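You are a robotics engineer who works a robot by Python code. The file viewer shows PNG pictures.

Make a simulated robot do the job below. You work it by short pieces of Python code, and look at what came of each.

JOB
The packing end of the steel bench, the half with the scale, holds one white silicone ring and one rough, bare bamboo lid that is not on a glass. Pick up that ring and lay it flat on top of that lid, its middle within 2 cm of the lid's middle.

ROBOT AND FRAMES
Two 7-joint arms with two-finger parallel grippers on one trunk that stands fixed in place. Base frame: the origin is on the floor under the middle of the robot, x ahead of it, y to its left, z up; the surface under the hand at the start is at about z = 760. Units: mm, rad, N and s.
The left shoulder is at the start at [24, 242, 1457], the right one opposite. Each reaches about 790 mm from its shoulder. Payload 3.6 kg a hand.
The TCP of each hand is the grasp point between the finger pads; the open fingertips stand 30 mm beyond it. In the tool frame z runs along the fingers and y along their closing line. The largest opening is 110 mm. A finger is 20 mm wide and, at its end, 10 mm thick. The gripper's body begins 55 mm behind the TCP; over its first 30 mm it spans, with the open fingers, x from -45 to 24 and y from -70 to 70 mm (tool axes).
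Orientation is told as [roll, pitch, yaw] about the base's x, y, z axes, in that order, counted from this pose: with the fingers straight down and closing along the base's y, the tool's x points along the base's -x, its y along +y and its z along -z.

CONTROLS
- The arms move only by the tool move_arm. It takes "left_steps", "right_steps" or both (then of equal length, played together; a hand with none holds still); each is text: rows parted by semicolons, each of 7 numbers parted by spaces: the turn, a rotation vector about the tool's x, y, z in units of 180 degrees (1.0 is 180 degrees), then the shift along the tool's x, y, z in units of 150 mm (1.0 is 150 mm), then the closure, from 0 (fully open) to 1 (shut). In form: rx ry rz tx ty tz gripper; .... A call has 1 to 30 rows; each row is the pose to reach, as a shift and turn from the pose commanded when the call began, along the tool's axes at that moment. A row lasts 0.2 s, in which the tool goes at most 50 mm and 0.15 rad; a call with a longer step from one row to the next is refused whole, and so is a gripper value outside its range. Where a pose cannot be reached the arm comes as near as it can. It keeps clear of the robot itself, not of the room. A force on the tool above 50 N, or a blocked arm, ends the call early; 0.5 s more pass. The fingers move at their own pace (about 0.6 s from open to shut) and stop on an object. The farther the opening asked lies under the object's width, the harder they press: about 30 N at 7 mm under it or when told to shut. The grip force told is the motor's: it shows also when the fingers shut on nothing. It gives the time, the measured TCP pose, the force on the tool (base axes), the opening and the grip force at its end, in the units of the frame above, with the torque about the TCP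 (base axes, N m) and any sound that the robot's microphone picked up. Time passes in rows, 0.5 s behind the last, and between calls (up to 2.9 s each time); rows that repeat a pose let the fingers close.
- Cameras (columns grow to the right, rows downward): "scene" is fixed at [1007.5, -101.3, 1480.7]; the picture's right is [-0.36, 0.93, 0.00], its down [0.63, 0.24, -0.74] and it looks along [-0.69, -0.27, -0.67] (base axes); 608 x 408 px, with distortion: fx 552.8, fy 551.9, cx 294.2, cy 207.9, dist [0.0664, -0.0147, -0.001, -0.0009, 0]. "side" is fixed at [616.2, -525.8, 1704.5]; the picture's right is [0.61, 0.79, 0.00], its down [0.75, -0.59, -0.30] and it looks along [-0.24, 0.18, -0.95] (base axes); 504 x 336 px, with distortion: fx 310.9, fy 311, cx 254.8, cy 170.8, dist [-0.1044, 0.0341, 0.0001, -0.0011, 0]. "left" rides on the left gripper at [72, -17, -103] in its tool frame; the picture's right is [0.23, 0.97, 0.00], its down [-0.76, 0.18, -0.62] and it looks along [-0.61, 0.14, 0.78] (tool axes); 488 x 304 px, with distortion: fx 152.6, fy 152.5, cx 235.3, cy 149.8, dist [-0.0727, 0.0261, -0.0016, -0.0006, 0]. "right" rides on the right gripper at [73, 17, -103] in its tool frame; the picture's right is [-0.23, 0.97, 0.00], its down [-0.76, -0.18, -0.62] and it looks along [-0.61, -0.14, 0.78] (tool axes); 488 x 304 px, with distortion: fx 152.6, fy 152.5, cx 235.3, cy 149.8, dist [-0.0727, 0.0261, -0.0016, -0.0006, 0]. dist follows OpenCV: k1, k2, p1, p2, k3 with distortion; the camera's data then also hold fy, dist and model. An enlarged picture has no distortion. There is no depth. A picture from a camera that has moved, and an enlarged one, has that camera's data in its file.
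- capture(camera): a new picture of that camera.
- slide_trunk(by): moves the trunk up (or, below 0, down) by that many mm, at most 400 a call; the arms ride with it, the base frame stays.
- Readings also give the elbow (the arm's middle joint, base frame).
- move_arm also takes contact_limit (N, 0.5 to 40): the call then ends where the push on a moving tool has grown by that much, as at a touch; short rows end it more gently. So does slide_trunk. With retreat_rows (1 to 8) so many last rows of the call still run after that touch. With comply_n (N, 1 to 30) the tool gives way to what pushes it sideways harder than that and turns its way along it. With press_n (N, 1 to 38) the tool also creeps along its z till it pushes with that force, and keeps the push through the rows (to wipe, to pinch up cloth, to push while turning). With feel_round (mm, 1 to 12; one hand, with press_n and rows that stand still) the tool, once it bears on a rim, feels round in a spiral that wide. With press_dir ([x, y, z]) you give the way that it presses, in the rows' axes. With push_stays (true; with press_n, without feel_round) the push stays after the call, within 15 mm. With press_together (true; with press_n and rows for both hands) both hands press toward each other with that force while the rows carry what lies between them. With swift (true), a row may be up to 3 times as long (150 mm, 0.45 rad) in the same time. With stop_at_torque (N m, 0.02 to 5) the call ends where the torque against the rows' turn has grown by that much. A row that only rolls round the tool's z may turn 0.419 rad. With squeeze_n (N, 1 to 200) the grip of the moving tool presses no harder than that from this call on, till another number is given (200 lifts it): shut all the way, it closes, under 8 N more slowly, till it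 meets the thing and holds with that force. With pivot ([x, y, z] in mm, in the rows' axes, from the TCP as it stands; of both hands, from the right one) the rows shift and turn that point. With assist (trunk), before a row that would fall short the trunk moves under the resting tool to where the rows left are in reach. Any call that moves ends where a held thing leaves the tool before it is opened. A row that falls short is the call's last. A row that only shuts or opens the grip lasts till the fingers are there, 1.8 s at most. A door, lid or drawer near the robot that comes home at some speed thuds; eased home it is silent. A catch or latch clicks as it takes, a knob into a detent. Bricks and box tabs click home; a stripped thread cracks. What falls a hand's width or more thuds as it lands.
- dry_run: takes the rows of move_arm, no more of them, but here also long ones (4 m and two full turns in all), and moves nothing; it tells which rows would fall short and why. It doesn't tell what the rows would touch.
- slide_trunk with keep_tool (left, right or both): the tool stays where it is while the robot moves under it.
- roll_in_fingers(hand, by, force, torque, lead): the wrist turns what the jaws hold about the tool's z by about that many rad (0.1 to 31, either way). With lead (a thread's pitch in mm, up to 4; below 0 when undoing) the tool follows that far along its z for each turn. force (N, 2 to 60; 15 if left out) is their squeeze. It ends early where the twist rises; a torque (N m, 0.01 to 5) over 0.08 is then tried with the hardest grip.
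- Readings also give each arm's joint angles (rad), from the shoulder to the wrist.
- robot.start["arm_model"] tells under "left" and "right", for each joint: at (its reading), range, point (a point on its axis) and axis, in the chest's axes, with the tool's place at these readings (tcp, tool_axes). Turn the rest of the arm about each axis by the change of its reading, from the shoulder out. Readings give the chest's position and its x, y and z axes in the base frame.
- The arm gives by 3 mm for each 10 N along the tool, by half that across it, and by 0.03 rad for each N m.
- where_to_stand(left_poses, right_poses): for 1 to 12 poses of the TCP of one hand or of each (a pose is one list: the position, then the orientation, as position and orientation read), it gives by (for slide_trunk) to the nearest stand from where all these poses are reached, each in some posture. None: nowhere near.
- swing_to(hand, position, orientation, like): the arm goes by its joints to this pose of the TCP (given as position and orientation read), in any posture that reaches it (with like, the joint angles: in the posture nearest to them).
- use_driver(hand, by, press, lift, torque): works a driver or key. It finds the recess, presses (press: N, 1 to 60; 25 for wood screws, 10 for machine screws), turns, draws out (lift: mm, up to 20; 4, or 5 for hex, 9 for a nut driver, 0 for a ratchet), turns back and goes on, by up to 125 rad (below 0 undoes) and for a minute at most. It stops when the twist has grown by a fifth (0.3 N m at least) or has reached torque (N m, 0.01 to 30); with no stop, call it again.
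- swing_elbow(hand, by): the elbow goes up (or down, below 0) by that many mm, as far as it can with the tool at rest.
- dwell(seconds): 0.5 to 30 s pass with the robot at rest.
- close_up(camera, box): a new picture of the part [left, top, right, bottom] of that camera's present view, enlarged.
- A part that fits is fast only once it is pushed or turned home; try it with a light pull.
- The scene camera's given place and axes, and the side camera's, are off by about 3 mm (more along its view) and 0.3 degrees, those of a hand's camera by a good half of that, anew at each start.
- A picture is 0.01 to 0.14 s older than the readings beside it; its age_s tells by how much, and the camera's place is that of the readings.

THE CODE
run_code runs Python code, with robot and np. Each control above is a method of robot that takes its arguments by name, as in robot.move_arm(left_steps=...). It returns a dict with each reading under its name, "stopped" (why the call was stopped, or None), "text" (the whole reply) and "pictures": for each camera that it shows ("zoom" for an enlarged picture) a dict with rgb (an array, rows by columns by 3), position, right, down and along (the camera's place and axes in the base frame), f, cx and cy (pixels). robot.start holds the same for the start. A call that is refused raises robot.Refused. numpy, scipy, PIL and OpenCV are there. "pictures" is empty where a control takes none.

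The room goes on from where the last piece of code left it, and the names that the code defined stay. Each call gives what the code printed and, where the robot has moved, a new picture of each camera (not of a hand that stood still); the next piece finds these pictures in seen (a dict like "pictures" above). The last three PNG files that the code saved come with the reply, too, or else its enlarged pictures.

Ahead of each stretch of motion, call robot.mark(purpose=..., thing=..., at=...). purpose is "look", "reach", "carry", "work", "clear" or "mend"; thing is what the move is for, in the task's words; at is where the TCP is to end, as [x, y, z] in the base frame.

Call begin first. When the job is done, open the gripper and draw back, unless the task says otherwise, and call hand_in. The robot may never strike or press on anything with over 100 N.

Request:
begin()

```text
The code runs in /workdir/runs/start0.
t: 0.0
left_position: [283.9, -20.8, 981.3]
left_orientation: [-0.002, -0.001, 0.0]
left_contact_force: [-0.3, -0.3, 0.3]
left_ft_torque: [-0.03, -0.01, -0.02]
left_finger_gap: 109.8
left_grip_force: 0.2
left_joint angles: [0.183, -0.066, -0.859, 1.566, 0.831, -2.143, 1.613]
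left_elbow: [96.2, 199.7, 1155.1]
right_position: [267.5, -313.5, 1004.6]
right_orientation: [-0.002, 0.001, 0.003]
right_contact_force: [0.3, 0.1, 0.3]
right_ft_torque: [0.0, 0.03, 0.0]
right_finger_gap: 110.1
right_grip_force: 0.2
right_joint angles: [0.187, 1.065, -0.866, 2.042, 1.253, -1.55, 1.307]
right_elbow: [69.5, -503.0, 1289.6]
trunk travel left (down, up): [-570.0, 193.0]
chest position: [3.9, 0.2, 1456.6]
chest axes: [[0.9999, 0.0, -0.0113], [0.0, 1.0, 0.0002], [0.0113, -0.0002, 0.9999]]
at 0 s; pictures: scene, right, left, side
```

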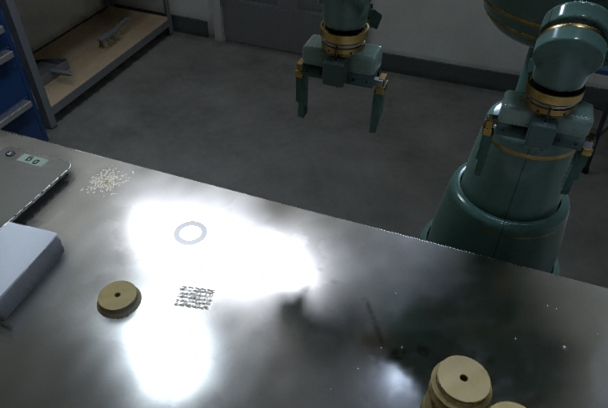

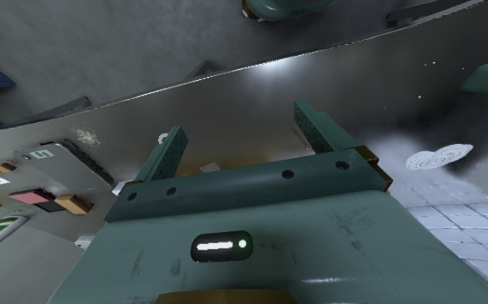

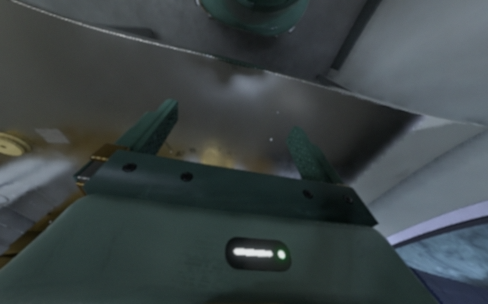

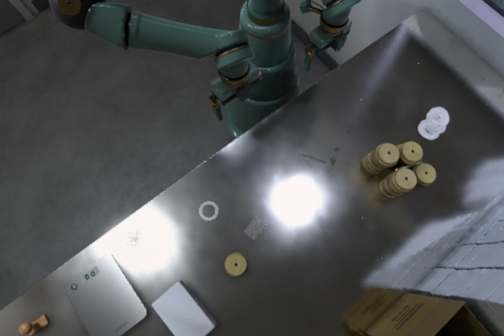

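```python
import cv2
from PIL import Image
print(robot.start.keys())
for k,p in robot.start['pictures'].items():
    print(k,{a:b for a,b in p.items() if a!='rgb'})
Z={}
def zoom(cam,box,name):
    r=robot.close_up(camera=cam,box=box)
    p=r['pictures']['zoom']
    Z[name]=p
    Image.fromarray(p['rgb']).save(name+'.png')
    print(name,p['rgb'].shape,{a:b for a,b in p.items() if a!='rgb'})
    return p
zoom('scene',[150,205,232,260],'sc_ring')
zoom('scene',[78,272,160,327],'sc_lid')
zoom('side',[170,190,290,290],'sd_both')
```

```text
dict_keys(['stopped', 'text', 't', 'left_position', 'left_orientation', 'left_contact_force', 'left_ft_torque', 'left_finger_gap', 'left_grip_force', 'left_joint angles', 'left_elbow', 'right_position', 'right_orientation', 'right_contact_force', 'right_ft_torque', 'right_finger_gap', 'right_grip_force', 'right_joint angles', 'right_elbow', 'trunk travel left (down, up)', 'chest position', 'chest axes', 'pictures', 'arm_model'])
scene {'position': array([1007.5, -101.3, 1480.7]), 'right': array([-0.3603,  0.9328,  0.    ]), 'down': array([ 0.6262,  0.2419, -0.7412]), 'along': array([-0.6914, -0.2671, -0.6713]), 'f': 552.8, 'cx': 294.2, 'cy': 207.9, 'fy': 551.9, 'dist': array([ 0.0664, -0.0147, -0.001 , -0.0009,  0.    ]), 'model': 'radial', 'age_s': 0.084}
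right {'position': array([ 194.8, -295.6, 1108. ]), 'right': array([ 0.2262,  0.9741, -0.0014]), 'down': array([ 0.7616, -0.1759,  0.6237]), 'along': array([ 0.6073, -0.1422, -0.7816]), 'f': 152.6, 'cx': 235.3, 'cy': 149.8, 'fy': 152.5, 'dist': array([-0.0727,  0.0261, -0.0016, -0.0006,  0.    ]), 'model': 'radial', 'age_s': 0.076}
left {'position': array([ 212.3,  -39.1, 1085.9]), 'right': array([-2.257e-01,  9.742e-01, -7.000e-04]), 'down': array([0.7627, 0.1772, 0.622 ]), 'along': array([ 0.606 ,  0.1398, -0.783 ]), 'f': 152.6, 'cx': 235.3, 'cy': 149.8, 'fy': 152.5, 'dist': array([-0.0727,  0.0261, -0.0016, -0.0006,  0.    ]), 'model': 'radial', 'age_s': 0.095}
side {'position': array([ 616.2, -525.8, 1704.5]), 'right': array([0.6144, 0.789 , 0.    ]), 'down': array([ 0.7531, -0.5864, -0.2983]), 'along': array([-0.2354,  0.1833, -0.9545]), 'f': 310.9, 'cx': 254.8, 'cy': 170.8, 'fy': 311.0, 'dist': array([-1.044e-01,  3.410e-02,  1.000e-04, -1.100e-03,  0.000e+00]), 'model': 'radial', 'age_s': 0.099}
sc_ring (410, 608, 3) {'position': array([1007.5, -101.3, 1480.7]), 'right': array([-0.3603,  0.9328,  0.    ]), 'down': array([ 0.6262,  0.2419, -0.7412]), 'along': array([-0.6914, -0.2671, -0.6713]), 'f': 4116.1, 'cx': 1069.3, 'cy': 21.2, 'age_s': 0.084}
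sc_lid (410, 608, 3) {'position': array([1007.5, -101.3, 1480.7]), 'right': array([-0.3603,  0.9328,  0.    ]), 'down': array([ 0.6262,  0.2419, -0.7412]), 'along': array([-0.6914, -0.2671, -0.6713]), 'f': 4122.2, 'cx': 1597.9, 'cy': -474.3, 'age_s': 0.084}
sd_both (332, 504, 3) {'position': array([ 616.2, -525.8, 1704.5]), 'right': array([0.6144, 0.789 , 0.    ]), 'down': array([ 0.7531, -0.5864, -0.2983]), 'along': array([-0.2354,  0.1833, -0.9545]), 'f': 1005.6, 'cx': 334.0, 'cy': -62.4, 'age_s': 0.099}
at 0 s; pictures: sc_ring.png, sc_lid.png, sd_both.png
```

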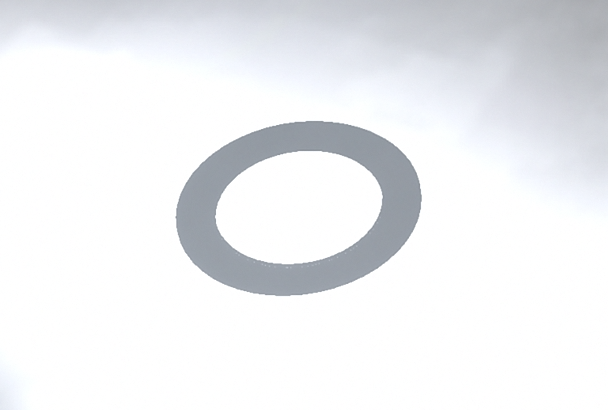

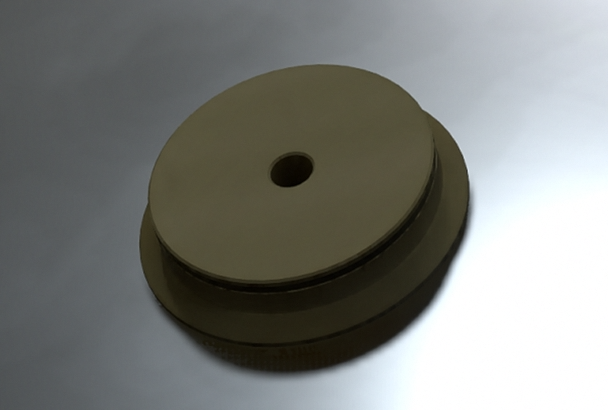

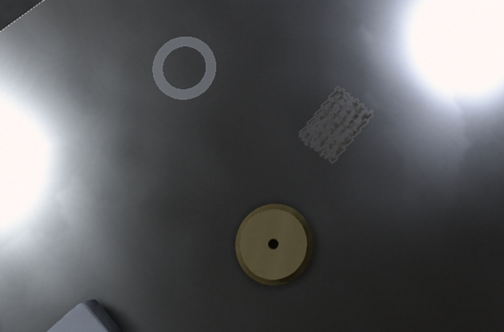

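```python
zoom('side',[185,195,233,227],'sd_ring')
zoom('side',[208,246,262,282],'sd_lid')
zoom('side',[0,150,280,336],'sd_wide')
```

```text
sd_ring (332, 504, 3) {'position': array([ 616.2, -525.8, 1704.5]), 'right': array([0.6144, 0.789 , 0.    ]), 'down': array([ 0.7531, -0.5864, -0.2983]), 'along': array([-0.2354,  0.1833, -0.9545]), 'f': 3179.8, 'cx': 723.1, 'cy': -248.0, 'age_s': 0.099}
sd_lid (332, 504, 3) {'position': array([ 616.2, -525.8, 1704.5]), 'right': array([0.6144, 0.789 , 0.    ]), 'down': array([ 0.7531, -0.5864, -0.2983]), 'along': array([-0.2354,  0.1833, -0.9545]), 'f': 2775.7, 'cx': 431.3, 'cy': -675.6, 'age_s': 0.099}
sd_wide (332, 504, 3) {'position': array([ 616.2, -525.8, 1704.5]), 'right': array([0.6144, 0.789 , 0.    ]), 'down': array([ 0.7531, -0.5864, -0.2983]), 'along': array([-0.2354,  0.1833, -0.9545]), 'f': 515.8, 'cx': 457.7, 'cy': 36.6, 'age_s': 0.099}
at 0 s; pictures: sd_ring.png, sd_lid.png, sd_wide.png
```

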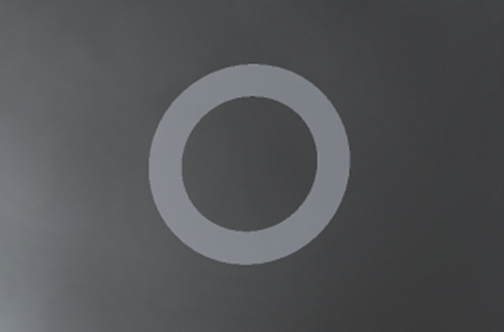

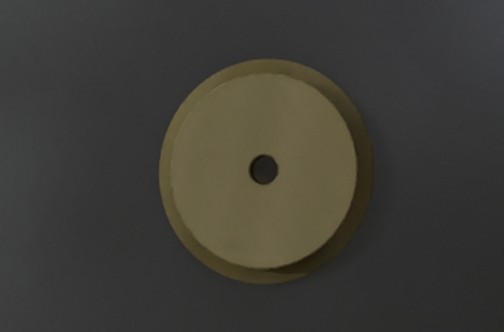

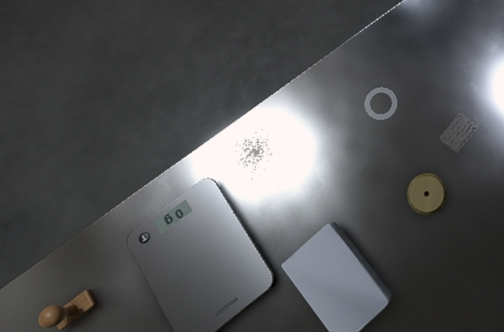

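```python
def ray(p,u,v):
    if 'dist' in p and p['dist'] is not None:
        K=np.array([[p['f'],0,p['cx']],[0,p.get('fy',p['f']),p['cy']],[0,0,1]])
        x,y=cv2.undistortPoints(np.array([[[u,v]]],float),K,np.array(p['dist']))[0,0]
    else:
        x=(u-p['cx'])/p['f']; y=(v-p['cy'])/p['f']
    d=p['along']+x*p['right']+y*p['down']
    return np.array(p['position'],float),d/np.linalg.norm(d)
def onz(p,u,v,z):
    o,d=ray(p,u,v); return o+d*(z-o[2])/d[2]
def tri(rs):
    A=np.zeros((3,3));b=np.zeros(3)
    for o,d in rs:
        M=np.eye(3)-np.outer(d,d);A+=M;b+=M@o
    x=np.linalg.solve(A,b)
    return x,[np.linalg.norm(np.cross(x-o,d)) for o,d in rs]
def proj(p,X):
    X=np.atleast_2d(X)-p['position']
    c=np.stack([X@p['right'],X@p['down'],X@p['along']],1)
    if 'dist' in p:
        K=np.array([[p['f'],0,p['cx']],[0,p.get('fy',p['f']),p['cy']],[0,0,1]])
        return cv2.projectPoints(c,np.zeros(3),np.zeros(3),K,np.array(p['dist']))[0][:,0]
    return np.stack([p['cx']+p['f']*c[:,0]/c[:,2],p['cy']+p['f']*c[:,1]/c[:,2]],1)
def circ(P):
    A=np.c_[2*P[:,0],2*P[:,1],np.ones(len(P))];s=np.linalg.lstsq(A,(P[:,:2]**2).sum(1),rcond=None)[0]
    r=np.sqrt(s[2]+s[0]**2+s[1]**2)
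    return s[0],s[1],r,np.std(np.linalg.norm(P[:,:2]-s[:2],axis=1))
C={}
for n,fn in [('sc_ring',lambda g:g<205),('sd_ring',lambda g:g>112)]:
    g=Z[n]['rgb'].astype(float)[...,2]
    m=fn(g).astype(np.uint8)
    cs,h=cv2.findContours(m,cv2.RETR_CCOMP,cv2.CHAIN_APPROX_NONE)
    C[n]=[]
    for c in cs:
        if len(c)>200 and c[:,0,0].min()>100 and c[:,0,1].min()>30:
            e=cv2.fitEllipse(c);print(n,e);C[n].append((c[:,0].astype(float),e))
for i in range(2):
    print(tri([ray(Z[n],*C[n][i][1][0]) for n in C]))
for z in (755,760,765):
  for n in C:
    for c,e in C[n]:
        P=np.array([onz(Z[n],u,v,z) for u,v in c]);print(z,n,np.round(circ(P),2), np.round(cv2.fitEllipse(P[:,:2].astype(np.float32))[1],2))
print('lid',tri([ray(Z['sc_lid'],292,169.5),ray(Z['sd_lid'],263.5,169.5)]))
```

```text
sc_ring ((298.2461242675781, 207.9131317138672), (171.007568359375, 247.1749725341797), 80.22643280029297)
sc_ring ((298.4661560058594, 207.03077697753906), (112.17439270019531, 168.51168823242188), 80.08441925048828)
sd_ring ((248.6702423095703, 163.91371154785156), (195.4853515625, 203.72142028808594), 47.76713562011719)
sd_ring ((249.09051513671875, 163.377197265625), (133.3982391357422, 140.068603515625), 46.83942413330078)
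(array([ 400.82118921, -537.32978235,  764.89800089]), [np.float64(2.4226438234879946), np.float64(2.4226438234879457)])
(array([ 400.88407447, -537.14828685,  765.33908794]), [np.float64(2.4436246019798467), np.float64(2.4436246019798413)])
755 sc_ring [ 3.9381e+02 -5.4512e+02  3.0660e+01  2.3000e-01] [60.69 61.85]
755 sc_ring [ 3.9387e+02 -5.4507e+02  2.0460e+01  1.9000e-01] [40.55 41.41]
755 sd_ring [ 3.9655e+02 -5.3555e+02  3.0110e+01  1.1000e-01] [60.06 60.37]
755 sd_ring [ 3.9661e+02 -5.3545e+02  2.0620e+01  1.1000e-01] [41.11 41.38]
760 sc_ring [ 3.9804e+02 -5.4206e+02  3.0450e+01  2.3000e-01] [60.27 61.43]
760 sc_ring [ 3.9810e+02 -5.4201e+02  2.0320e+01  1.9000e-01] [40.27 41.13]
760 sd_ring [ 3.9771e+02 -5.3550e+02  2.9950e+01  1.1000e-01] [59.74 60.05]
760 sd_ring [ 3.9777e+02 -5.3540e+02  2.0510e+01  1.1000e-01] [40.9  41.16]
765 sc_ring [ 4.0227e+02 -5.3900e+02  3.0240e+01  2.3000e-01] [59.85 61.  ]
765 sc_ring [ 4.0233e+02 -5.3896e+02  2.0180e+01  1.8000e-01] [39.99 40.84]
765 sd_ring [ 3.9886e+02 -5.3545e+02  2.9790e+01  1.1000e-01] [59.42 59.74]
765 sd_ring [ 3.9893e+02 -5.3535e+02  2.0400e+01  1.1000e-01] [40.68 40.94]
lid (array([ 579.96045249, -565.43733997,  782.04095539]), [np.float64(2.6026636275890596), np.float64(2.6026636275890818)])
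at 0 s; pictures: none, as the robot has not moved
```

```python
p=zoom('scene',[170,218,211,247],'sc_ring2')
im=p['rgb'].astype(float)
print(im[int(im.shape[0]/2),::20,2])
lo,hi=np.percentile(im[im[...,2]<215],[1,97])
Image.fromarray(np.clip((im-lo)/(hi-lo)*200+20,0,255).astype(np.uint8)).save('enh.png')
# lid outlines
for n,pts in [('sc_lid',[(148,195),(160,150),(200,105),(260,73),(320,64),(380,76),(420,105),(434,145),(420,195),(380,240),(320,272),(260,280),(200,265),(160,232)]),
              ('sd_lid',[(170,170),(263,73),(357,170),(263,267),(197,102),(330,102),(330,238),(197,238)])]:
    for z in (775,778,782):
        print(n,z,np.round(circ(np.array([onz(Z[n],u,v,z) for u,v in pts])),1))
r=robot.close_up(camera='right',box=[110,80,370,200]); Image.fromarray(r['pictures']['zoom']['rgb']).save('rz.png')
r=robot.close_up(camera='scene',box=[270,30,420,140]); Image.fromarray(r['pictures']['zoom']['rgb']).save('grip.png'); Z['grip']=r['pictures']['zoom']
```

```text
sc_ring2 (410, 608, 3) {'position': array([1007.5, -101.3, 1480.7]), 'right': array([-0.3603,  0.9328,  0.    ]), 'down': array([ 0.6262,  0.2419, -0.7412]), 'along': array([-0.6914, -0.2671, -0.6713]), 'f': 7825.2, 'cx': 1767.6, 'cy': -143.5, 'age_s': 0.084}
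[254. 255. 254. 255. 166. 165. 165. 166. 255. 255. 254. 255. 253. 253.
 255. 254. 253. 254. 255. 255. 255. 254. 254. 217. 162. 162. 163. 255.
 254. 255. 255.]
sc_lid 775 [ 5.775e+02 -5.720e+02  3.010e+01  4.000e-01]
sc_lid 778 [ 5.793e+02 -5.700e+02  2.990e+01  4.000e-01]
sc_lid 782 [ 5.818e+02 -5.673e+02  2.980e+01  4.000e-01]
sd_lid 775 [ 5.776e+02 -5.639e+02  2.980e+01  2.000e-01]
sd_lid 778 [ 5.778e+02 -5.638e+02  2.970e+01  2.000e-01]
sd_lid 782 [ 5.779e+02 -5.636e+02  2.960e+01  2.000e-01]
at 0 s; pictures: enh.png, rz.png, grip.png
```

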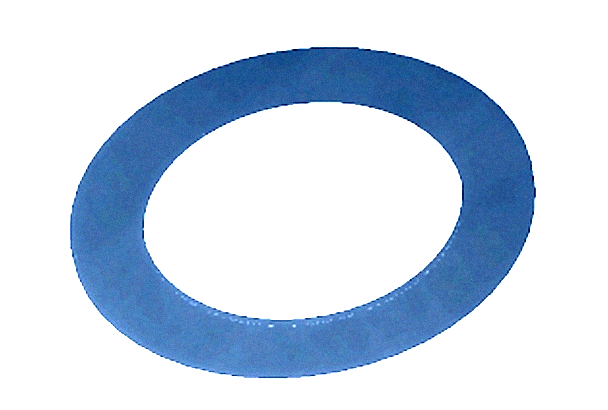

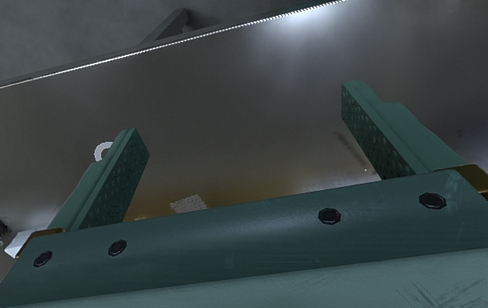

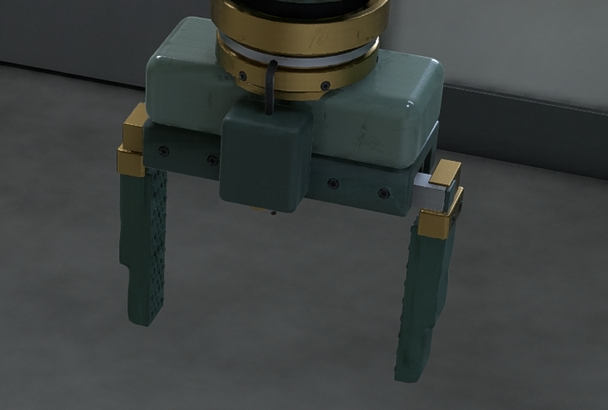

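```python
for yaw in (0,-0.3,-0.6,0.3):
    poses=[[398,-537,850,0,0,yaw],[398,-537,788,0,0,yaw],[578,-565,806,0,0,yaw],[578,-565,870,0,0,yaw]]
    r=robot.where_to_stand(right_poses=poses); print(yaw,r['text'])
print(robot.start['arm_model']['right'])
```

```text
0 by: -500.0
-0.3 by: -500.0
-0.6 by: -500.0
0.3 by: -500.0
{'at': [0.18658, 1.06378, -0.86586, 2.04238, 1.2535, -1.55055, 1.30778], 'range': [[-1.15192, 2.96706], [-0.40143, 2.56563], [-2.56563, 2.56563], [0.03491, 2.51327], [-2.86234, 2.86234], [-2.86234, 2.86234], [-3.00197, 3.00197]], 'point': [[19.7, -173.4, 0.3], [19.7, -241.4, 0.3], [28.1, -323.3, -44.3], [70.0, -503.4, -164.1], [141.1, -454.3, -207.4], [265.7, -312.0, -258.1], [266.3, -312.1, -313.1]], 'axis': [[0.0, -1.0, 0.0002], [-0.9826, 0.0, -0.1858], [0.0902, -0.8743, -0.4769], [0.6432, -0.3145, 0.6982], [0.6364, 0.7266, -0.259], [0.8424, -0.2242, -0.49], [0.0117, -0.0015, -0.9999]], 'slides': [False, False, False, False, False, False, False], 'tcp': [267.9, -312.3, -448.1], 'tool_axes': [[-0.9999, -0.0021, -0.0117], [-0.0021, 1.0, -0.0015], [0.0117, -0.0015, -0.9999]]}
at 0 s; pictures: scene, side
```

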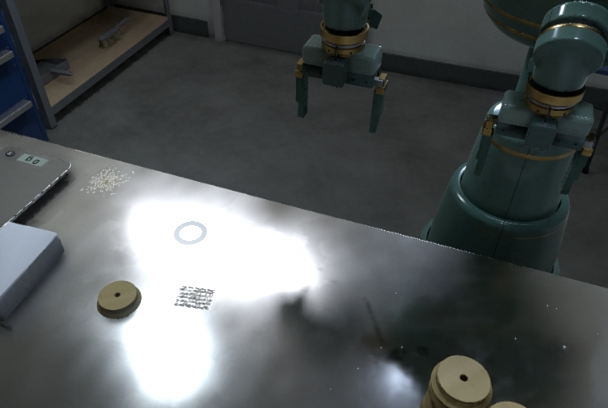

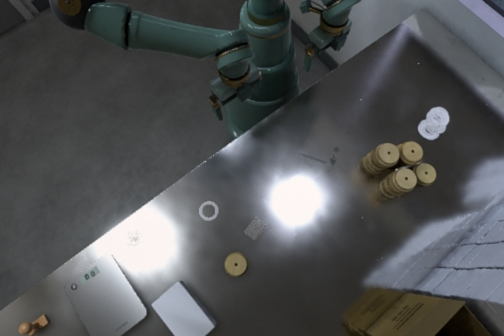

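```python
from scipy.spatial.transform import Rotation as Rot
def ws(poses): 
    return robot.where_to_stand(right_poses=poses)['text']
print('ring',ws([[398,-537,850,0,0,0],[398,-537,788,0,0,0]]))
for pit in (0,-0.05,-0.1,-0.15,-0.2,-0.3,-0.4,-0.5):
    print(pit,ws([[578,-565,808,0,pit,-0.5],[578,-565,840,0,pit,-0.5]]))
for d in (0,10,20,30,40,60):
    print(d,ws([[578-0.86*d,-565+0.5*d,808,0,0,-0.5],[578-.86*d,-565+.5*d,840,0,0,-0.5]]))
S=robot.start['pictures']
for uv in [(50,143),(200,182),(420,239),(600,287)]: print(onz(S['scene'],*uv,760))
for uv in [(5,308),(150,200),(300,95),(405,24)]: print(onz(S['side'],*uv,760))
print('box',[onz(S['side'],*uv,800).round() for uv in [(179,281),(215,325),(152,304)]])
print('glasses',[onz(S['side'],*uv,900).round() for uv in [(387,154),(411,152),(404,179),(426,174)]])
```

```text
ring by: -300.0
0 by: -500.0
-0.05 by: -500.0
-0.1 by: -500.0
-0.15 by: -500.0
-0.2 by: -500.0
-0.3 by: -500.0
-0.4 by: -500.0
-0.5 by: -400.0
0 by: -500.0
10 by: -500.0
20 by: -500.0
30 by: -500.0
40 by: -500.0
60 by: -500.0
[ 260.33029562 -964.63750199  760.        ]
[ 260.95006845 -595.9631036   760.        ]
[ 261.56263989 -143.576695    760.        ]
[265.38924492 153.27754089 760.        ]
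[  264.6315011  -1191.73660187   760.        ]
[ 257.41752247 -661.70920067  760.        ]
[262.04097822 -50.66383632 760.        ]
[269.20033091 495.55216646 760.        ]
box [array([ 517., -717.,  800.]), array([ 671., -705.,  800.]), array([ 523., -812.,  800.])]
glasses [array([607., -47., 900.]), array([646.,  13., 900.]), array([689., -61., 900.]), array([719.,   0., 900.])]
at 0 s; pictures: scene, side
```

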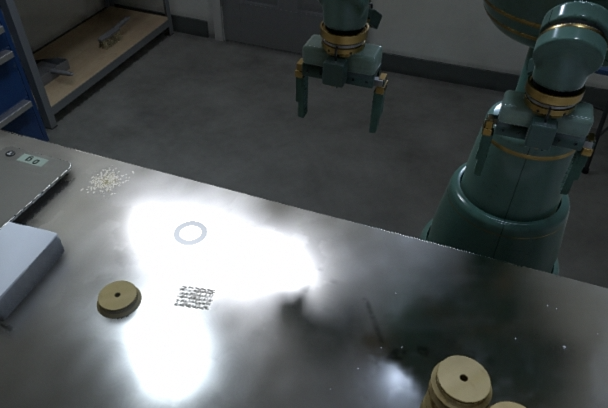

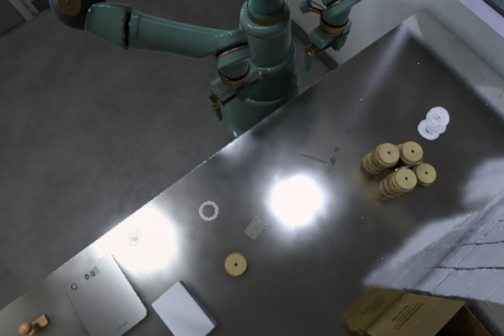

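```python
import time
t0=time.time()
for z in (790,900,1000):
    out=[]
    for x in (500,550,600,650,700,750,800,850):
        out.append((x,ws([[x,-242,z,0,0,0]])[:14]))
    print(z,out,time.time()-t0)
```

```text
790 [(500, 'by: -300.0'), (550, 'by: -400.0'), (600, 'by: -400.0'), (650, 'by: -500.0'), (700, 'by: -500.0'), (750, 'by: None'), (800, 'by: None'), (850, 'by: None')] 0.9604077339172363
900 [(500, 'by: -200.0'), (550, 'by: -300.0'), (600, 'by: -400.0'), (650, 'by: -500.0'), (700, 'by: -500.0'), (750, 'by: None'), (800, 'by: None'), (850, 'by: None')] 1.8952653408050537
1000 [(500, 'by: -200.0'), (550, 'by: -300.0'), (600, 'by: -400.0'), (650, 'by: -500.0'), (700, 'by: None'), (750, 'by: None'), (800, 'by: None'), (850, 'by: None')] 2.8015449047088623
at 0 s; pictures: scene, side
```

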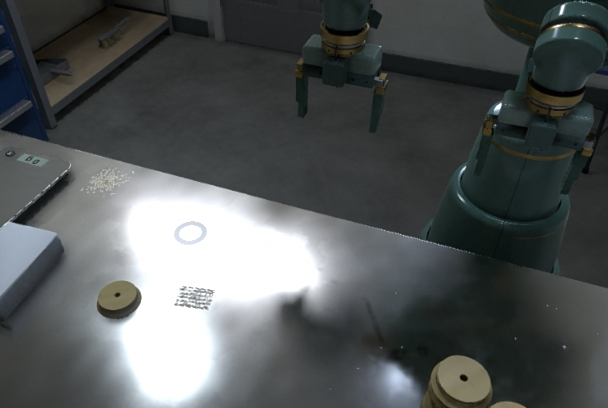

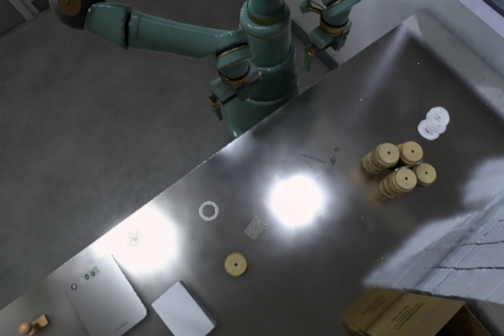

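```python
def by(pose):
    r=robot.where_to_stand(right_poses=[pose]); return r['by']
from scipy.optimize import least_squares
for lev in (-100,-200,-300,-400,-500,-570):
    pts=[]
    for y,z in [(-242,1457+lev-190-200),(-242,1457+lev-190-100),(-242,1457+lev-190),(-565,1457+lev-190),(-565,1457+lev-190-150),(-700,1457+lev-190-50)]:
        lo,hi=250,850
        for i in range(8):
            m=(lo+hi)/2;b=by([m,y,z,0,0,0])
            if b is not None and b>=lev-1: lo=m
            else: hi=m
        pts.append([lo,y,z+190])
    pts=np.array(pts)
    s=least_squares(lambda q:np.linalg.norm(pts-[q[0],-242,q[1]],axis=1)-q[2],[50,1457+lev,600])
    print(lev,pts[:,0].round(),s.x.round(),s.fun.round(1))
```

```text
-100 [477. 510. 520. 449. 365. 250.] [  -2. 1419.  540.] [  7.3  -1.8 -13.8  19.2  -6.3  -4.6]
-200 [496. 529. 538. 416. 386. 250.] [  29. 1259.  508.] [ 0.7  2.1  1.2 -3.7 -3.3  3.1]
-300 [527. 559. 569. 447. 416. 250.] [  77. 1155.  492.] [-0.3  0.6  0.1 -0.6 -0.2  0.3]
-400 [569. 599. 609. 487. 456. 280.] [ 122. 1051.  487.] [ 0.3 -0.4 -0.1  0.5 -0.1 -0.1]
-500 [707. 733. 740. 641. 618. 508.] [169. 950. 572.] [ 0.2  0.  -0.6  0.8 -0.2 -0.3]
-570 [677. 716. 738. 637. 590. 491.] [169. 951. 571.] [ 0.2 -0.5  0.2  0.2  0.2 -0.2]
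at 0 s; pictures: scene, side
```

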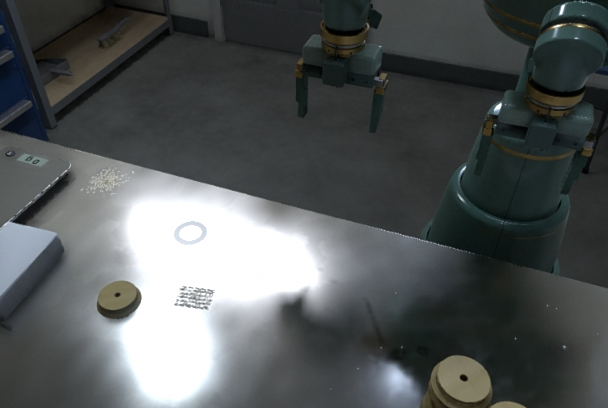

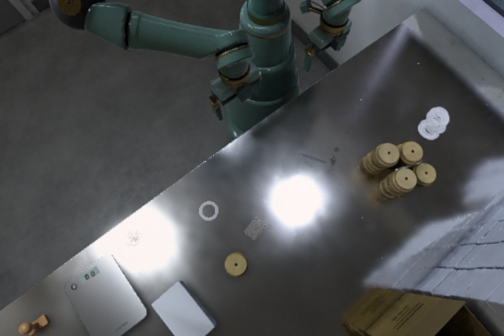

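```python
R0=np.diag([-1.,1,-1])
def Rof(o): return Rot.from_euler('xyz',o).as_matrix()@R0
last=dict(robot.start)
def rows(hand,target,ori=None,gap=None,n=None,g0=None,vmax=40,via=None):
    p=np.array(last[hand+'_position'],float);R=Rof(last[hand+'_orientation'])
    T=np.array(target,float)
    rv=np.zeros(3) if ori is None else Rot.from_matrix(R.T@Rof(ori)).as_rotvec()
    if n is None: n=int(max(3,np.ceil(np.linalg.norm(T-p)*1.57/vmax),np.ceil(np.linalg.norm(rv)*1.57/0.12)))
    g0=G[hand] if g0 is None else g0
    g1=g0 if gap is None else 1-gap/110
    out=[]
    for i in range(1,n+1):
        s=(1-np.cos(np.pi*i/n))/2
        d=R.T@((T-p)*s)
        out.append(' '.join('%.5f'%v for v in [*(rv*s/np.pi),*(d/150),g0+(g1-g0)*s]))
    return '; '.join(out),g1
G={'left':0.,'right':0.}
def upd(r):
    last.update({k:v for k,v in r.items() if k!='pictures'}); print(r['text']); return r
print('wall',[onz(S['left'],*uv,0).round() for uv in [(330,68),(350,32),(366,5)]])
rs,g=rows('right',[398,-537,1000],[0,0,0],gap=80,n=10)
ls,_=rows('left',[415,50,990],None,n=10)
print(robot.dry_run(left_steps=ls,right_steps=rs)['text'])
```

```text
wall [array([247., 605.,   0.]), array([ 52., 608.,   0.]), array([-61., 611.,   0.])]
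every row is in reach
at 0 s; pictures: scene, side
```

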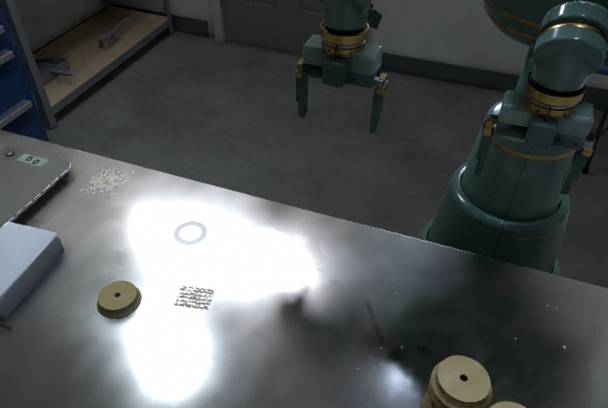

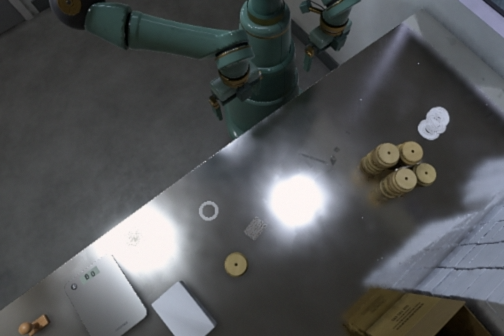

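```python
robot.mark(purpose='reach',thing='white silicone ring',at=[398,-537,790])
r=upd(robot.move_arm(left_steps=ls,right_steps=rs)); G['right']=g
if r['stopped'] is None:
    r=upd(robot.slide_trunk(by=-250,keep_tool='both'))
```

```text
t: 2.5
left_position: [415.9, 48.7, 989.5]
left_orientation: [-0.002, 0.001, 0.0]
left_contact_force: [-0.6, -0.2, -0.1]
left_ft_torque: [-0.01, -0.01, 0.02]
left_finger_gap: 109.8
left_grip_force: 0.0
left_joint angles: [0.466, -0.016, -0.681, 1.274, 0.941, -2.016, 1.323]
left_elbow: [183.8, 218.0, 1187.9]
right_position: [398.5, -536.8, 1000.0]
right_orientation: [-0.001, 0.0, -0.006]
right_contact_force: [-0.6, 0.2, 0.8]
right_ft_torque: [0.0, 0.02, -0.01]
right_finger_gap: 79.7
right_grip_force: 0.0
right_joint angles: [0.504, 0.974, -0.71, 1.075, 1.571, -1.454, 0.351]
right_elbow: [133.8, -489.8, 1298.9]
left joints allow a turn about the tool's z of: [4.538, -1.047]
right joints allow a turn about the tool's z of: [2.618, -3.316]
trunk travel left (down, up): [-570.0, 193.0]
chest position: [4.2, 0.1, 1456.6]
chest axes: [[0.9999, 0.0, -0.0115], [0.0, 1.0, 0.0003], [0.0115, -0.0003, 0.9999]]
t: 4.5
left_position: [415.7, 49.9, 989.6]
left_orientation: [-0.002, -0.001, 0.0]
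left_contact_force: [0.5, 0.0, 0.0]
left_ft_torque: [0.02, 0.01, -0.02]
left_finger_gap: 109.8
left_grip_force: 0.2
left_joint angles: [0.456, -0.12, -0.503, 1.595, 1.258, -2.7, 1.703]
left_elbow: [184.3, 188.0, 1081.4]
left hand out of reach, approached as far as the arm can: row 1
right_position: [398.9, -536.4, 1000.3]
right_orientation: [-0.002, -0.002, -0.006]
right_contact_force: [-0.4, 0.0, -0.3]
right_ft_torque: [0.02, -0.03, -0.03]
right_finger_gap: 79.7
right_grip_force: 0.0
right_joint angles: [0.539, 1.204, -0.672, 1.407, 1.768, -1.656, 0.574]
right_elbow: [115.5, -525.7, 1252.3]
trunk travel left (down, up): [-470.0, 293.0]
chest position: [15.5, -1.8, 1355.1]
chest axes: [[0.9992, 0.0, -0.0393], [0.0, 1.0, 0.0003], [0.0393, -0.0003, 0.9992]]
at 4 s; pictures: scene, right, left, side
```

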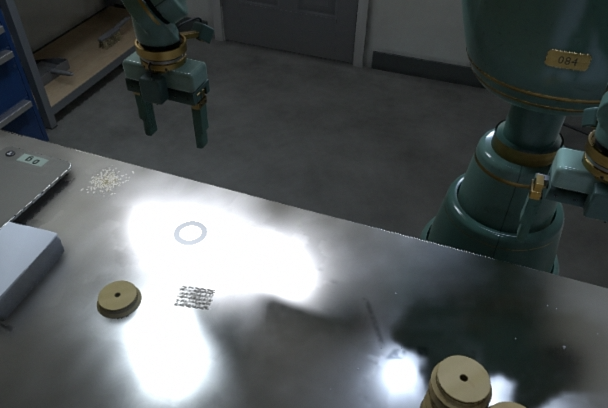

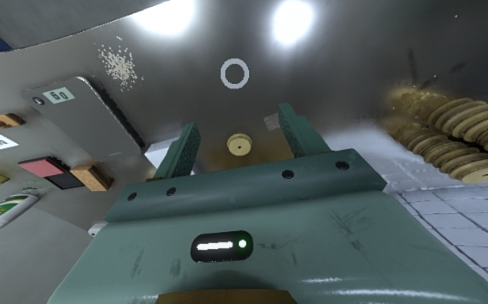

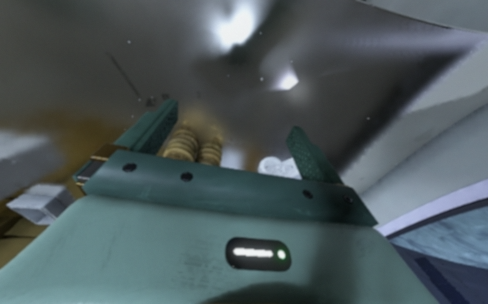

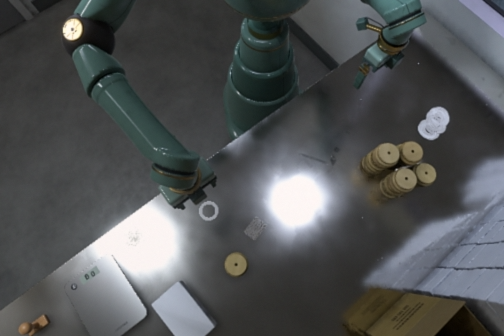

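```python
zoom('right',[200,50,270,96],'h_ring1')
zoom('right',[208,125,270,165],'h_lid1')
r=upd(robot.swing_elbow(hand='left',by=210))
if r['stopped'] is None and r['left_elbow'][2]>1230:
    r=upd(robot.slide_trunk(by=-180,keep_tool='both'))
```

```text
h_ring1 (308, 488, 3) {'position': array([ 325.7, -518.5, 1101.5]), 'right': array([ 0.2321,  0.9727, -0.0024]), 'down': array([ 0.7599, -0.1797,  0.6247]), 'along': array([ 0.6073, -0.1468, -0.7808]), 'f': 971.4, 'cx': 245.7, 'cy': 653.4, 'age_s': 0.095}
h_lid1 (308, 488, 3) {'position': array([ 325.7, -518.5, 1101.5]), 'right': array([ 0.2321,  0.9727, -0.0024]), 'down': array([ 0.7599, -0.1797,  0.6247]), 'along': array([ 0.6073, -0.1468, -0.7808]), 'f': 1167.5, 'cx': 215.2, 'cy': 190.8, 'age_s': 0.095}
t: 6.6
left_position: [416.2, 50.1, 989.2]
left_orientation: [-0.002, -0.001, 0.002]
left_contact_force: [0.3, 0.4, -0.3]
left_ft_torque: [-0.01, 0.02, -0.01]
left_finger_gap: 109.8
left_grip_force: 0.1
left_joint angles: [1.429, 0.286, -1.909, 1.587, 1.782, -1.408, 1.77]
left_elbow: [331.3, 301.8, 1290.3]
right_position: [398.6, -535.4, 1001.2]
right_orientation: [-0.002, 0.0, -0.006]
right_contact_force: [-0.8, -0.6, 0.7]
right_ft_torque: [0.03, 0.01, 0.0]
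right_finger_gap: 79.7
right_grip_force: 0.2
right_joint angles: [0.538, 1.201, -0.674, 1.401, 1.766, -1.655, 0.571]
right_elbow: [114.3, -525.3, 1255.6]
trunk travel left (down, up): [-470.0, 293.0]
chest position: [14.1, 0.3, 1357.3]
chest axes: [[0.9993, 0.0001, -0.0385], [-0.0001, 1.0, 0.0], [0.0385, 0.0, 0.9993]]
t: 9.7
left_position: [416.1, 49.8, 989.9]
left_orientation: [-0.002, -0.001, 0.0]
left_contact_force: [-0.3, -0.4, 0.2]
left_ft_torque: [-0.02, 0.0, 0.01]
left_finger_gap: 109.8
left_grip_force: 0.1
left_joint angles: [1.936, 0.379, -1.787, 1.927, 2.201, -1.646, 2.009]
left_elbow: [370.4, 332.9, 1232.2]
right_position: [398.5, -535.8, 1001.6]
right_orientation: [-0.002, -0.002, -0.006]
right_contact_force: [-0.1, -0.4, -0.1]
right_ft_torque: [0.01, 0.0, -0.01]
right_finger_gap: 79.7
right_grip_force: 0.1
right_joint angles: [0.737, 1.538, -0.506, 1.717, 2.225, -2.023, 0.841]
right_elbow: [108.5, -550.4, 1168.8]
trunk travel left (down, up): [-290.0, 473.0]
chest position: [55.6, -0.9, 1178.7]
chest axes: [[0.9879, 0.0, -0.1549], [0.0, 1.0, 0.0002], [0.1549, -0.0002, 0.9879]]
at 10 s; pictures: scene, side, h_ring1.png, h_lid1.png
```

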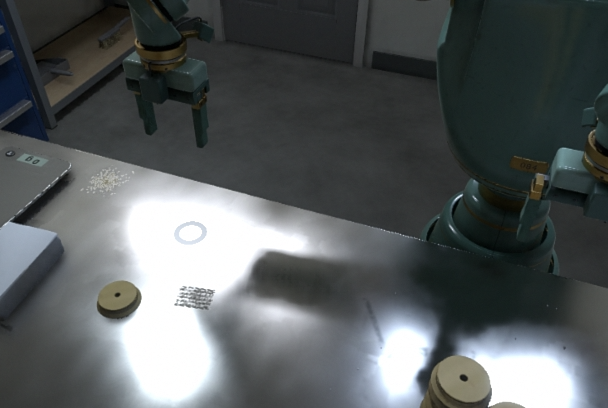

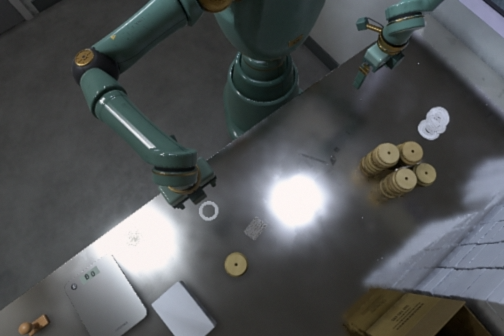

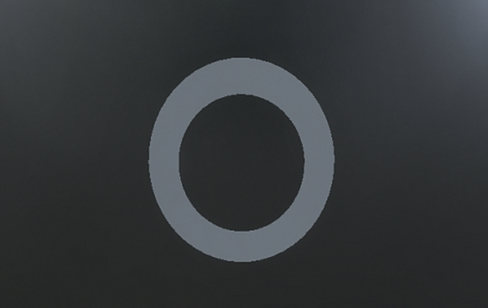

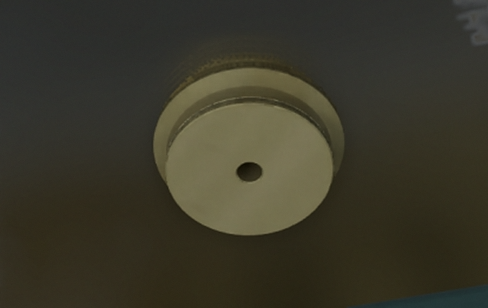

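```python
def ringfit(n,thr,z=761,ch=2):
    g=Z[n]['rgb'].astype(float)[...,ch]
    m=(g>thr).astype(np.uint8)
    cs,h=cv2.findContours(m,cv2.RETR_CCOMP,cv2.CHAIN_APPROX_NONE)
    out=[]
    for c in cs:
        if len(c)>200 and c[:,0].min()>2 and c[:,0,0].max()<g.shape[1]-3:
            P=np.array([onz(Z[n],u,v,z) for u,v in c[:,0].astype(float)]);q=circ(P);print(n,z,[round(float(a),2) for a in q]);out.append(q)
    return out
ringfit('h_ring1',90)
print(tri([ray(Z['sc_lid'],292,169.5),ray(Z['sd_lid'],263.5,169.5),ray(Z['h_lid1'],249,171.5)]))
r=upd(robot.slide_trunk(by=-135,keep_tool='left'))
```

```text
h_ring1 761 [395.51, -537.52, 29.54, 0.1]
h_ring1 761 [395.42, -537.5, 20.24, 0.1]
(array([ 577.1573868 , -567.12725257,  774.77243653]), [np.float64(4.34556307264945), np.float64(3.188479153941726), np.float64(2.5365467419134076)])
t: 12.3
left_position: [414.2, 49.2, 991.1]
left_orientation: [-0.002, -0.001, 0.0]
left_contact_force: [-0.1, -0.1, -0.5]
left_ft_torque: [0.01, 0.01, 0.0]
left_finger_gap: 109.8
left_grip_force: 0.1
left_joint angles: [2.414, 0.403, -1.634, 2.002, 2.649, -1.824, 2.14]
left_elbow: [387.1, 337.8, 1183.9]
right_position: [398.4, -537.0, 866.1]
right_orientation: [0.006, 0.001, -0.003]
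right_contact_force: [0.1, 0.9, -0.3]
right_ft_torque: [0.0, 0.01, -0.02]
right_finger_gap: 79.7
right_grip_force: 0.1
right_joint angles: [0.564, 1.991, -0.548, 1.885, 2.313, -1.428, 0.496]
right_elbow: [124.8, -533.5, 1153.5]
trunk travel left (down, up): [-155.0, 608.0]
chest position: [111.2, 0.3, 1041.0]
chest axes: [[0.9515, 0.0, -0.3077], [0.0, 1.0, 0.0001], [0.3077, -0.0001, 0.9515]]
at 12 s; pictures: scene, right, side
```

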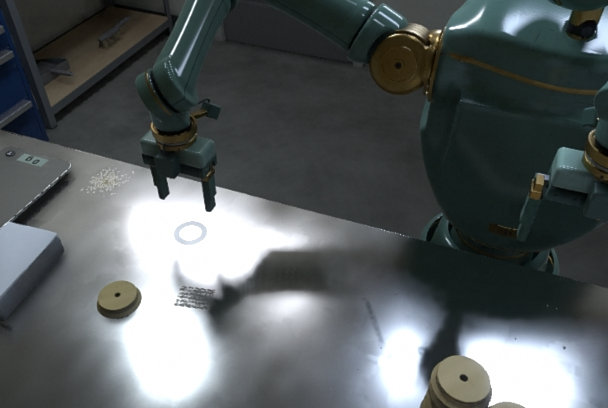

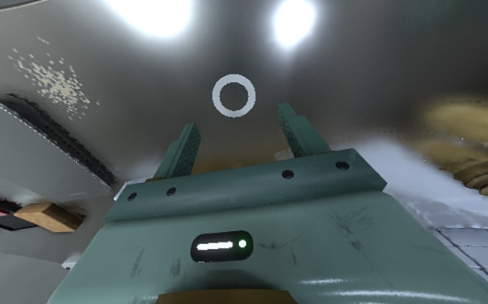

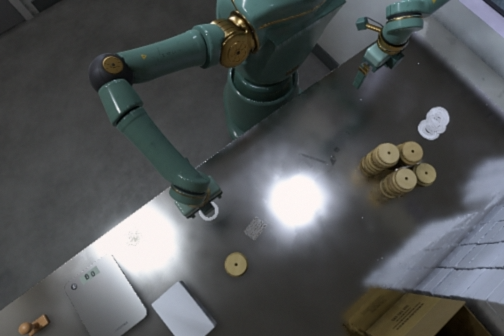

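```python
zoom('right',[190,66,280,126],'h_ring2')
zoom('right',[150,60,330,175],'h_ring2w')
g=Z['h_ring2']['rgb'][...,2]; print(g[154,::20])
for z in (757,759,761,763):
    ringfit('h_ring1',90,z); ringfit('h_ring2',95,z)
s,_=rows('right',[578,-566,806],[0,0,0]); print(robot.dry_run(right_steps=s)['text'])
```

```text
h_ring2 (308, 488, 3) {'position': array([ 325.8, -519.2,  968.2]), 'right': array([0.2309, 0.973 , 0.004 ]), 'down': array([ 0.7625, -0.1835,  0.6205]), 'along': array([ 0.6044, -0.1402, -0.7842]), 'f': 758.6, 'cx': 245.3, 'cy': 426.6, 'age_s': 0.095}
h_ring2w (308, 488, 3) {'position': array([ 325.8, -519.2,  968.2]), 'right': array([0.2309, 0.973 , 0.004 ]), 'down': array([ 0.7625, -0.1835,  0.6205]), 'along': array([ 0.6044, -0.1402, -0.7842]), 'f': 393.7, 'cx': 230.6, 'cy': 240.9, 'age_s': 0.095}
[ 45  44  45  44  44  43  42 136 136  43  41  40  39  39  38  40 132 136
  45  46  46  46  47  45  46]
h_ring1 757 [396.33, -537.75, 29.88, 0.1]
h_ring1 757 [396.24, -537.73, 20.48, 0.1]
h_ring2 757 [397.19, -537.34, 30.06, 0.1]
h_ring2 757 [397.06, -537.32, 20.45, 0.12]
h_ring1 759 [395.92, -537.64, 29.71, 0.1]
h_ring1 759 [395.83, -537.61, 20.36, 0.1]
h_ring2 759 [396.52, -537.17, 29.78, 0.1]
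h_ring2 759 [396.39, -537.15, 20.25, 0.12]
h_ring1 761 [395.51, -537.52, 29.54, 0.1]
h_ring1 761 [395.42, -537.5, 20.24, 0.1]
h_ring2 761 [395.84, -536.99, 29.5, 0.1]
h_ring2 761 [395.71, -536.98, 20.06, 0.12]
h_ring1 763 [395.1, -537.41, 29.36, 0.1]
h_ring1 763 [395.01, -537.39, 20.12, 0.1]
h_ring2 763 [395.16, -536.82, 29.21, 0.1]
h_ring2 763 [395.04, -536.81, 19.87, 0.12]
every row is in reach
at 12 s; pictures: scene, side, h_ring2.png, h_ring2w.png
```

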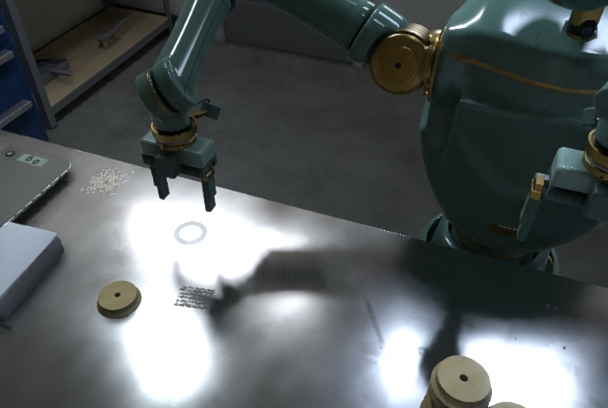

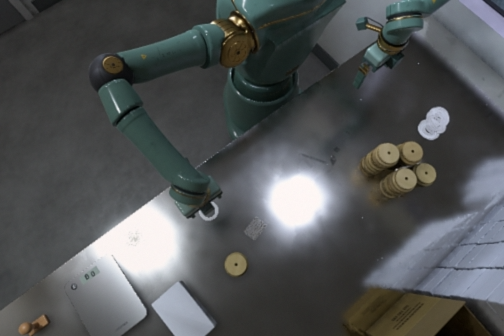

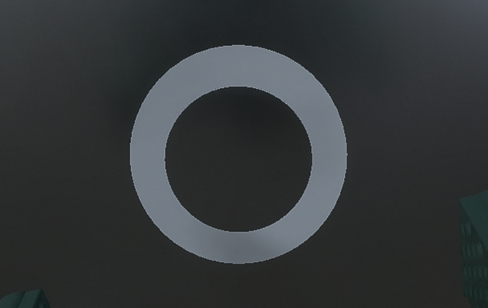

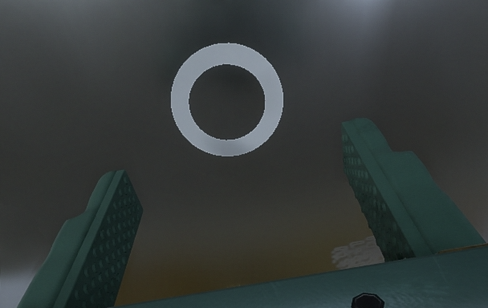

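```python
def tool2base(q,hand='right'):
    return np.array(last[hand+'_position'])+np.atleast_2d(q)@Rof(last[hand+'_orientation']).T
print(proj(Z['h_ring2w'],tool2base([[10,-39.85,30],[-10,-39.85,30],[10,39.85,30],[-10,39.85,30]])))
robot.mark(purpose='reach',thing='white silicone ring',at=[396,-537,790])
s,g=rows('right',[395.8,-537,798],[0.002,0,-0.003],gap=70,n=5)
r=upd(robot.move_arm(right_steps=s));G['right']=g
zoom('right',[165,75,305,165],'h3')
zoom('scene',[150,195,232,255],'s3')
```

```text
[[120.05363083 177.85582299]
 [139.43746877 219.70911994]
 [332.05799013 132.34602148]
 [335.82579082 181.04332792]]
t: 13.9
left_position: [416.4, 47.6, 989.3]
left_orientation: [-0.002, -0.001, 0.0]
left_contact_force: [0.8, -0.5, -0.4]
left_ft_torque: [-0.02, 0.01, 0.0]
left_finger_gap: 109.8
left_grip_force: 0.0
left_joint angles: [2.412, 0.403, -1.634, 1.998, 2.648, -1.824, 2.138]
left_elbow: [387.1, 337.8, 1183.9]
right_position: [395.3, -536.2, 798.9]
right_orientation: [-0.007, 0.0, -0.006]
right_contact_force: [0.8, -0.2, 0.0]
right_ft_torque: [-0.01, -0.01, -0.03]
right_finger_gap: 69.4
right_grip_force: 0.0
right_joint angles: [0.517, 1.883, -0.635, 1.895, 2.103, -1.283, 0.515]
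right_elbow: [136.6, -543.8, 1116.5]
right joints allow a turn about the tool's z of: [3.316, -3.491]
trunk travel left (down, up): [-155.0, 608.0]
chest position: [111.4, 0.2, 1041.0]
chest axes: [[0.9514, 0.0, -0.3079], [0.0, 1.0, 0.0002], [0.3079, -0.0001, 0.9514]]
h3 (308, 488, 3) {'position': array([ 323.5, -519.1,  899.6]), 'right': array([ 0.2309,  0.973 , -0.0085]), 'down': array([ 0.7608, -0.1752,  0.6248]), 'along': array([ 0.6064, -0.1508, -0.7807]), 'f': 509.0, 'cx': 244.7, 'cy': 256.3, 'age_s': 0.107}
s3 (410, 608, 3) {'position': array([1007.5, -101.3, 1480.7]), 'right': array([-0.3603,  0.9328,  0.    ]), 'down': array([ 0.6262,  0.2419, -0.7412]), 'along': array([-0.6914, -0.2671, -0.6713]), 'f': 3768.9, 'cx': 1004.7, 'cy': 88.0, 'age_s': 0.081}
at 14 s; pictures: scene, right, side, h3.png, s3.png
```

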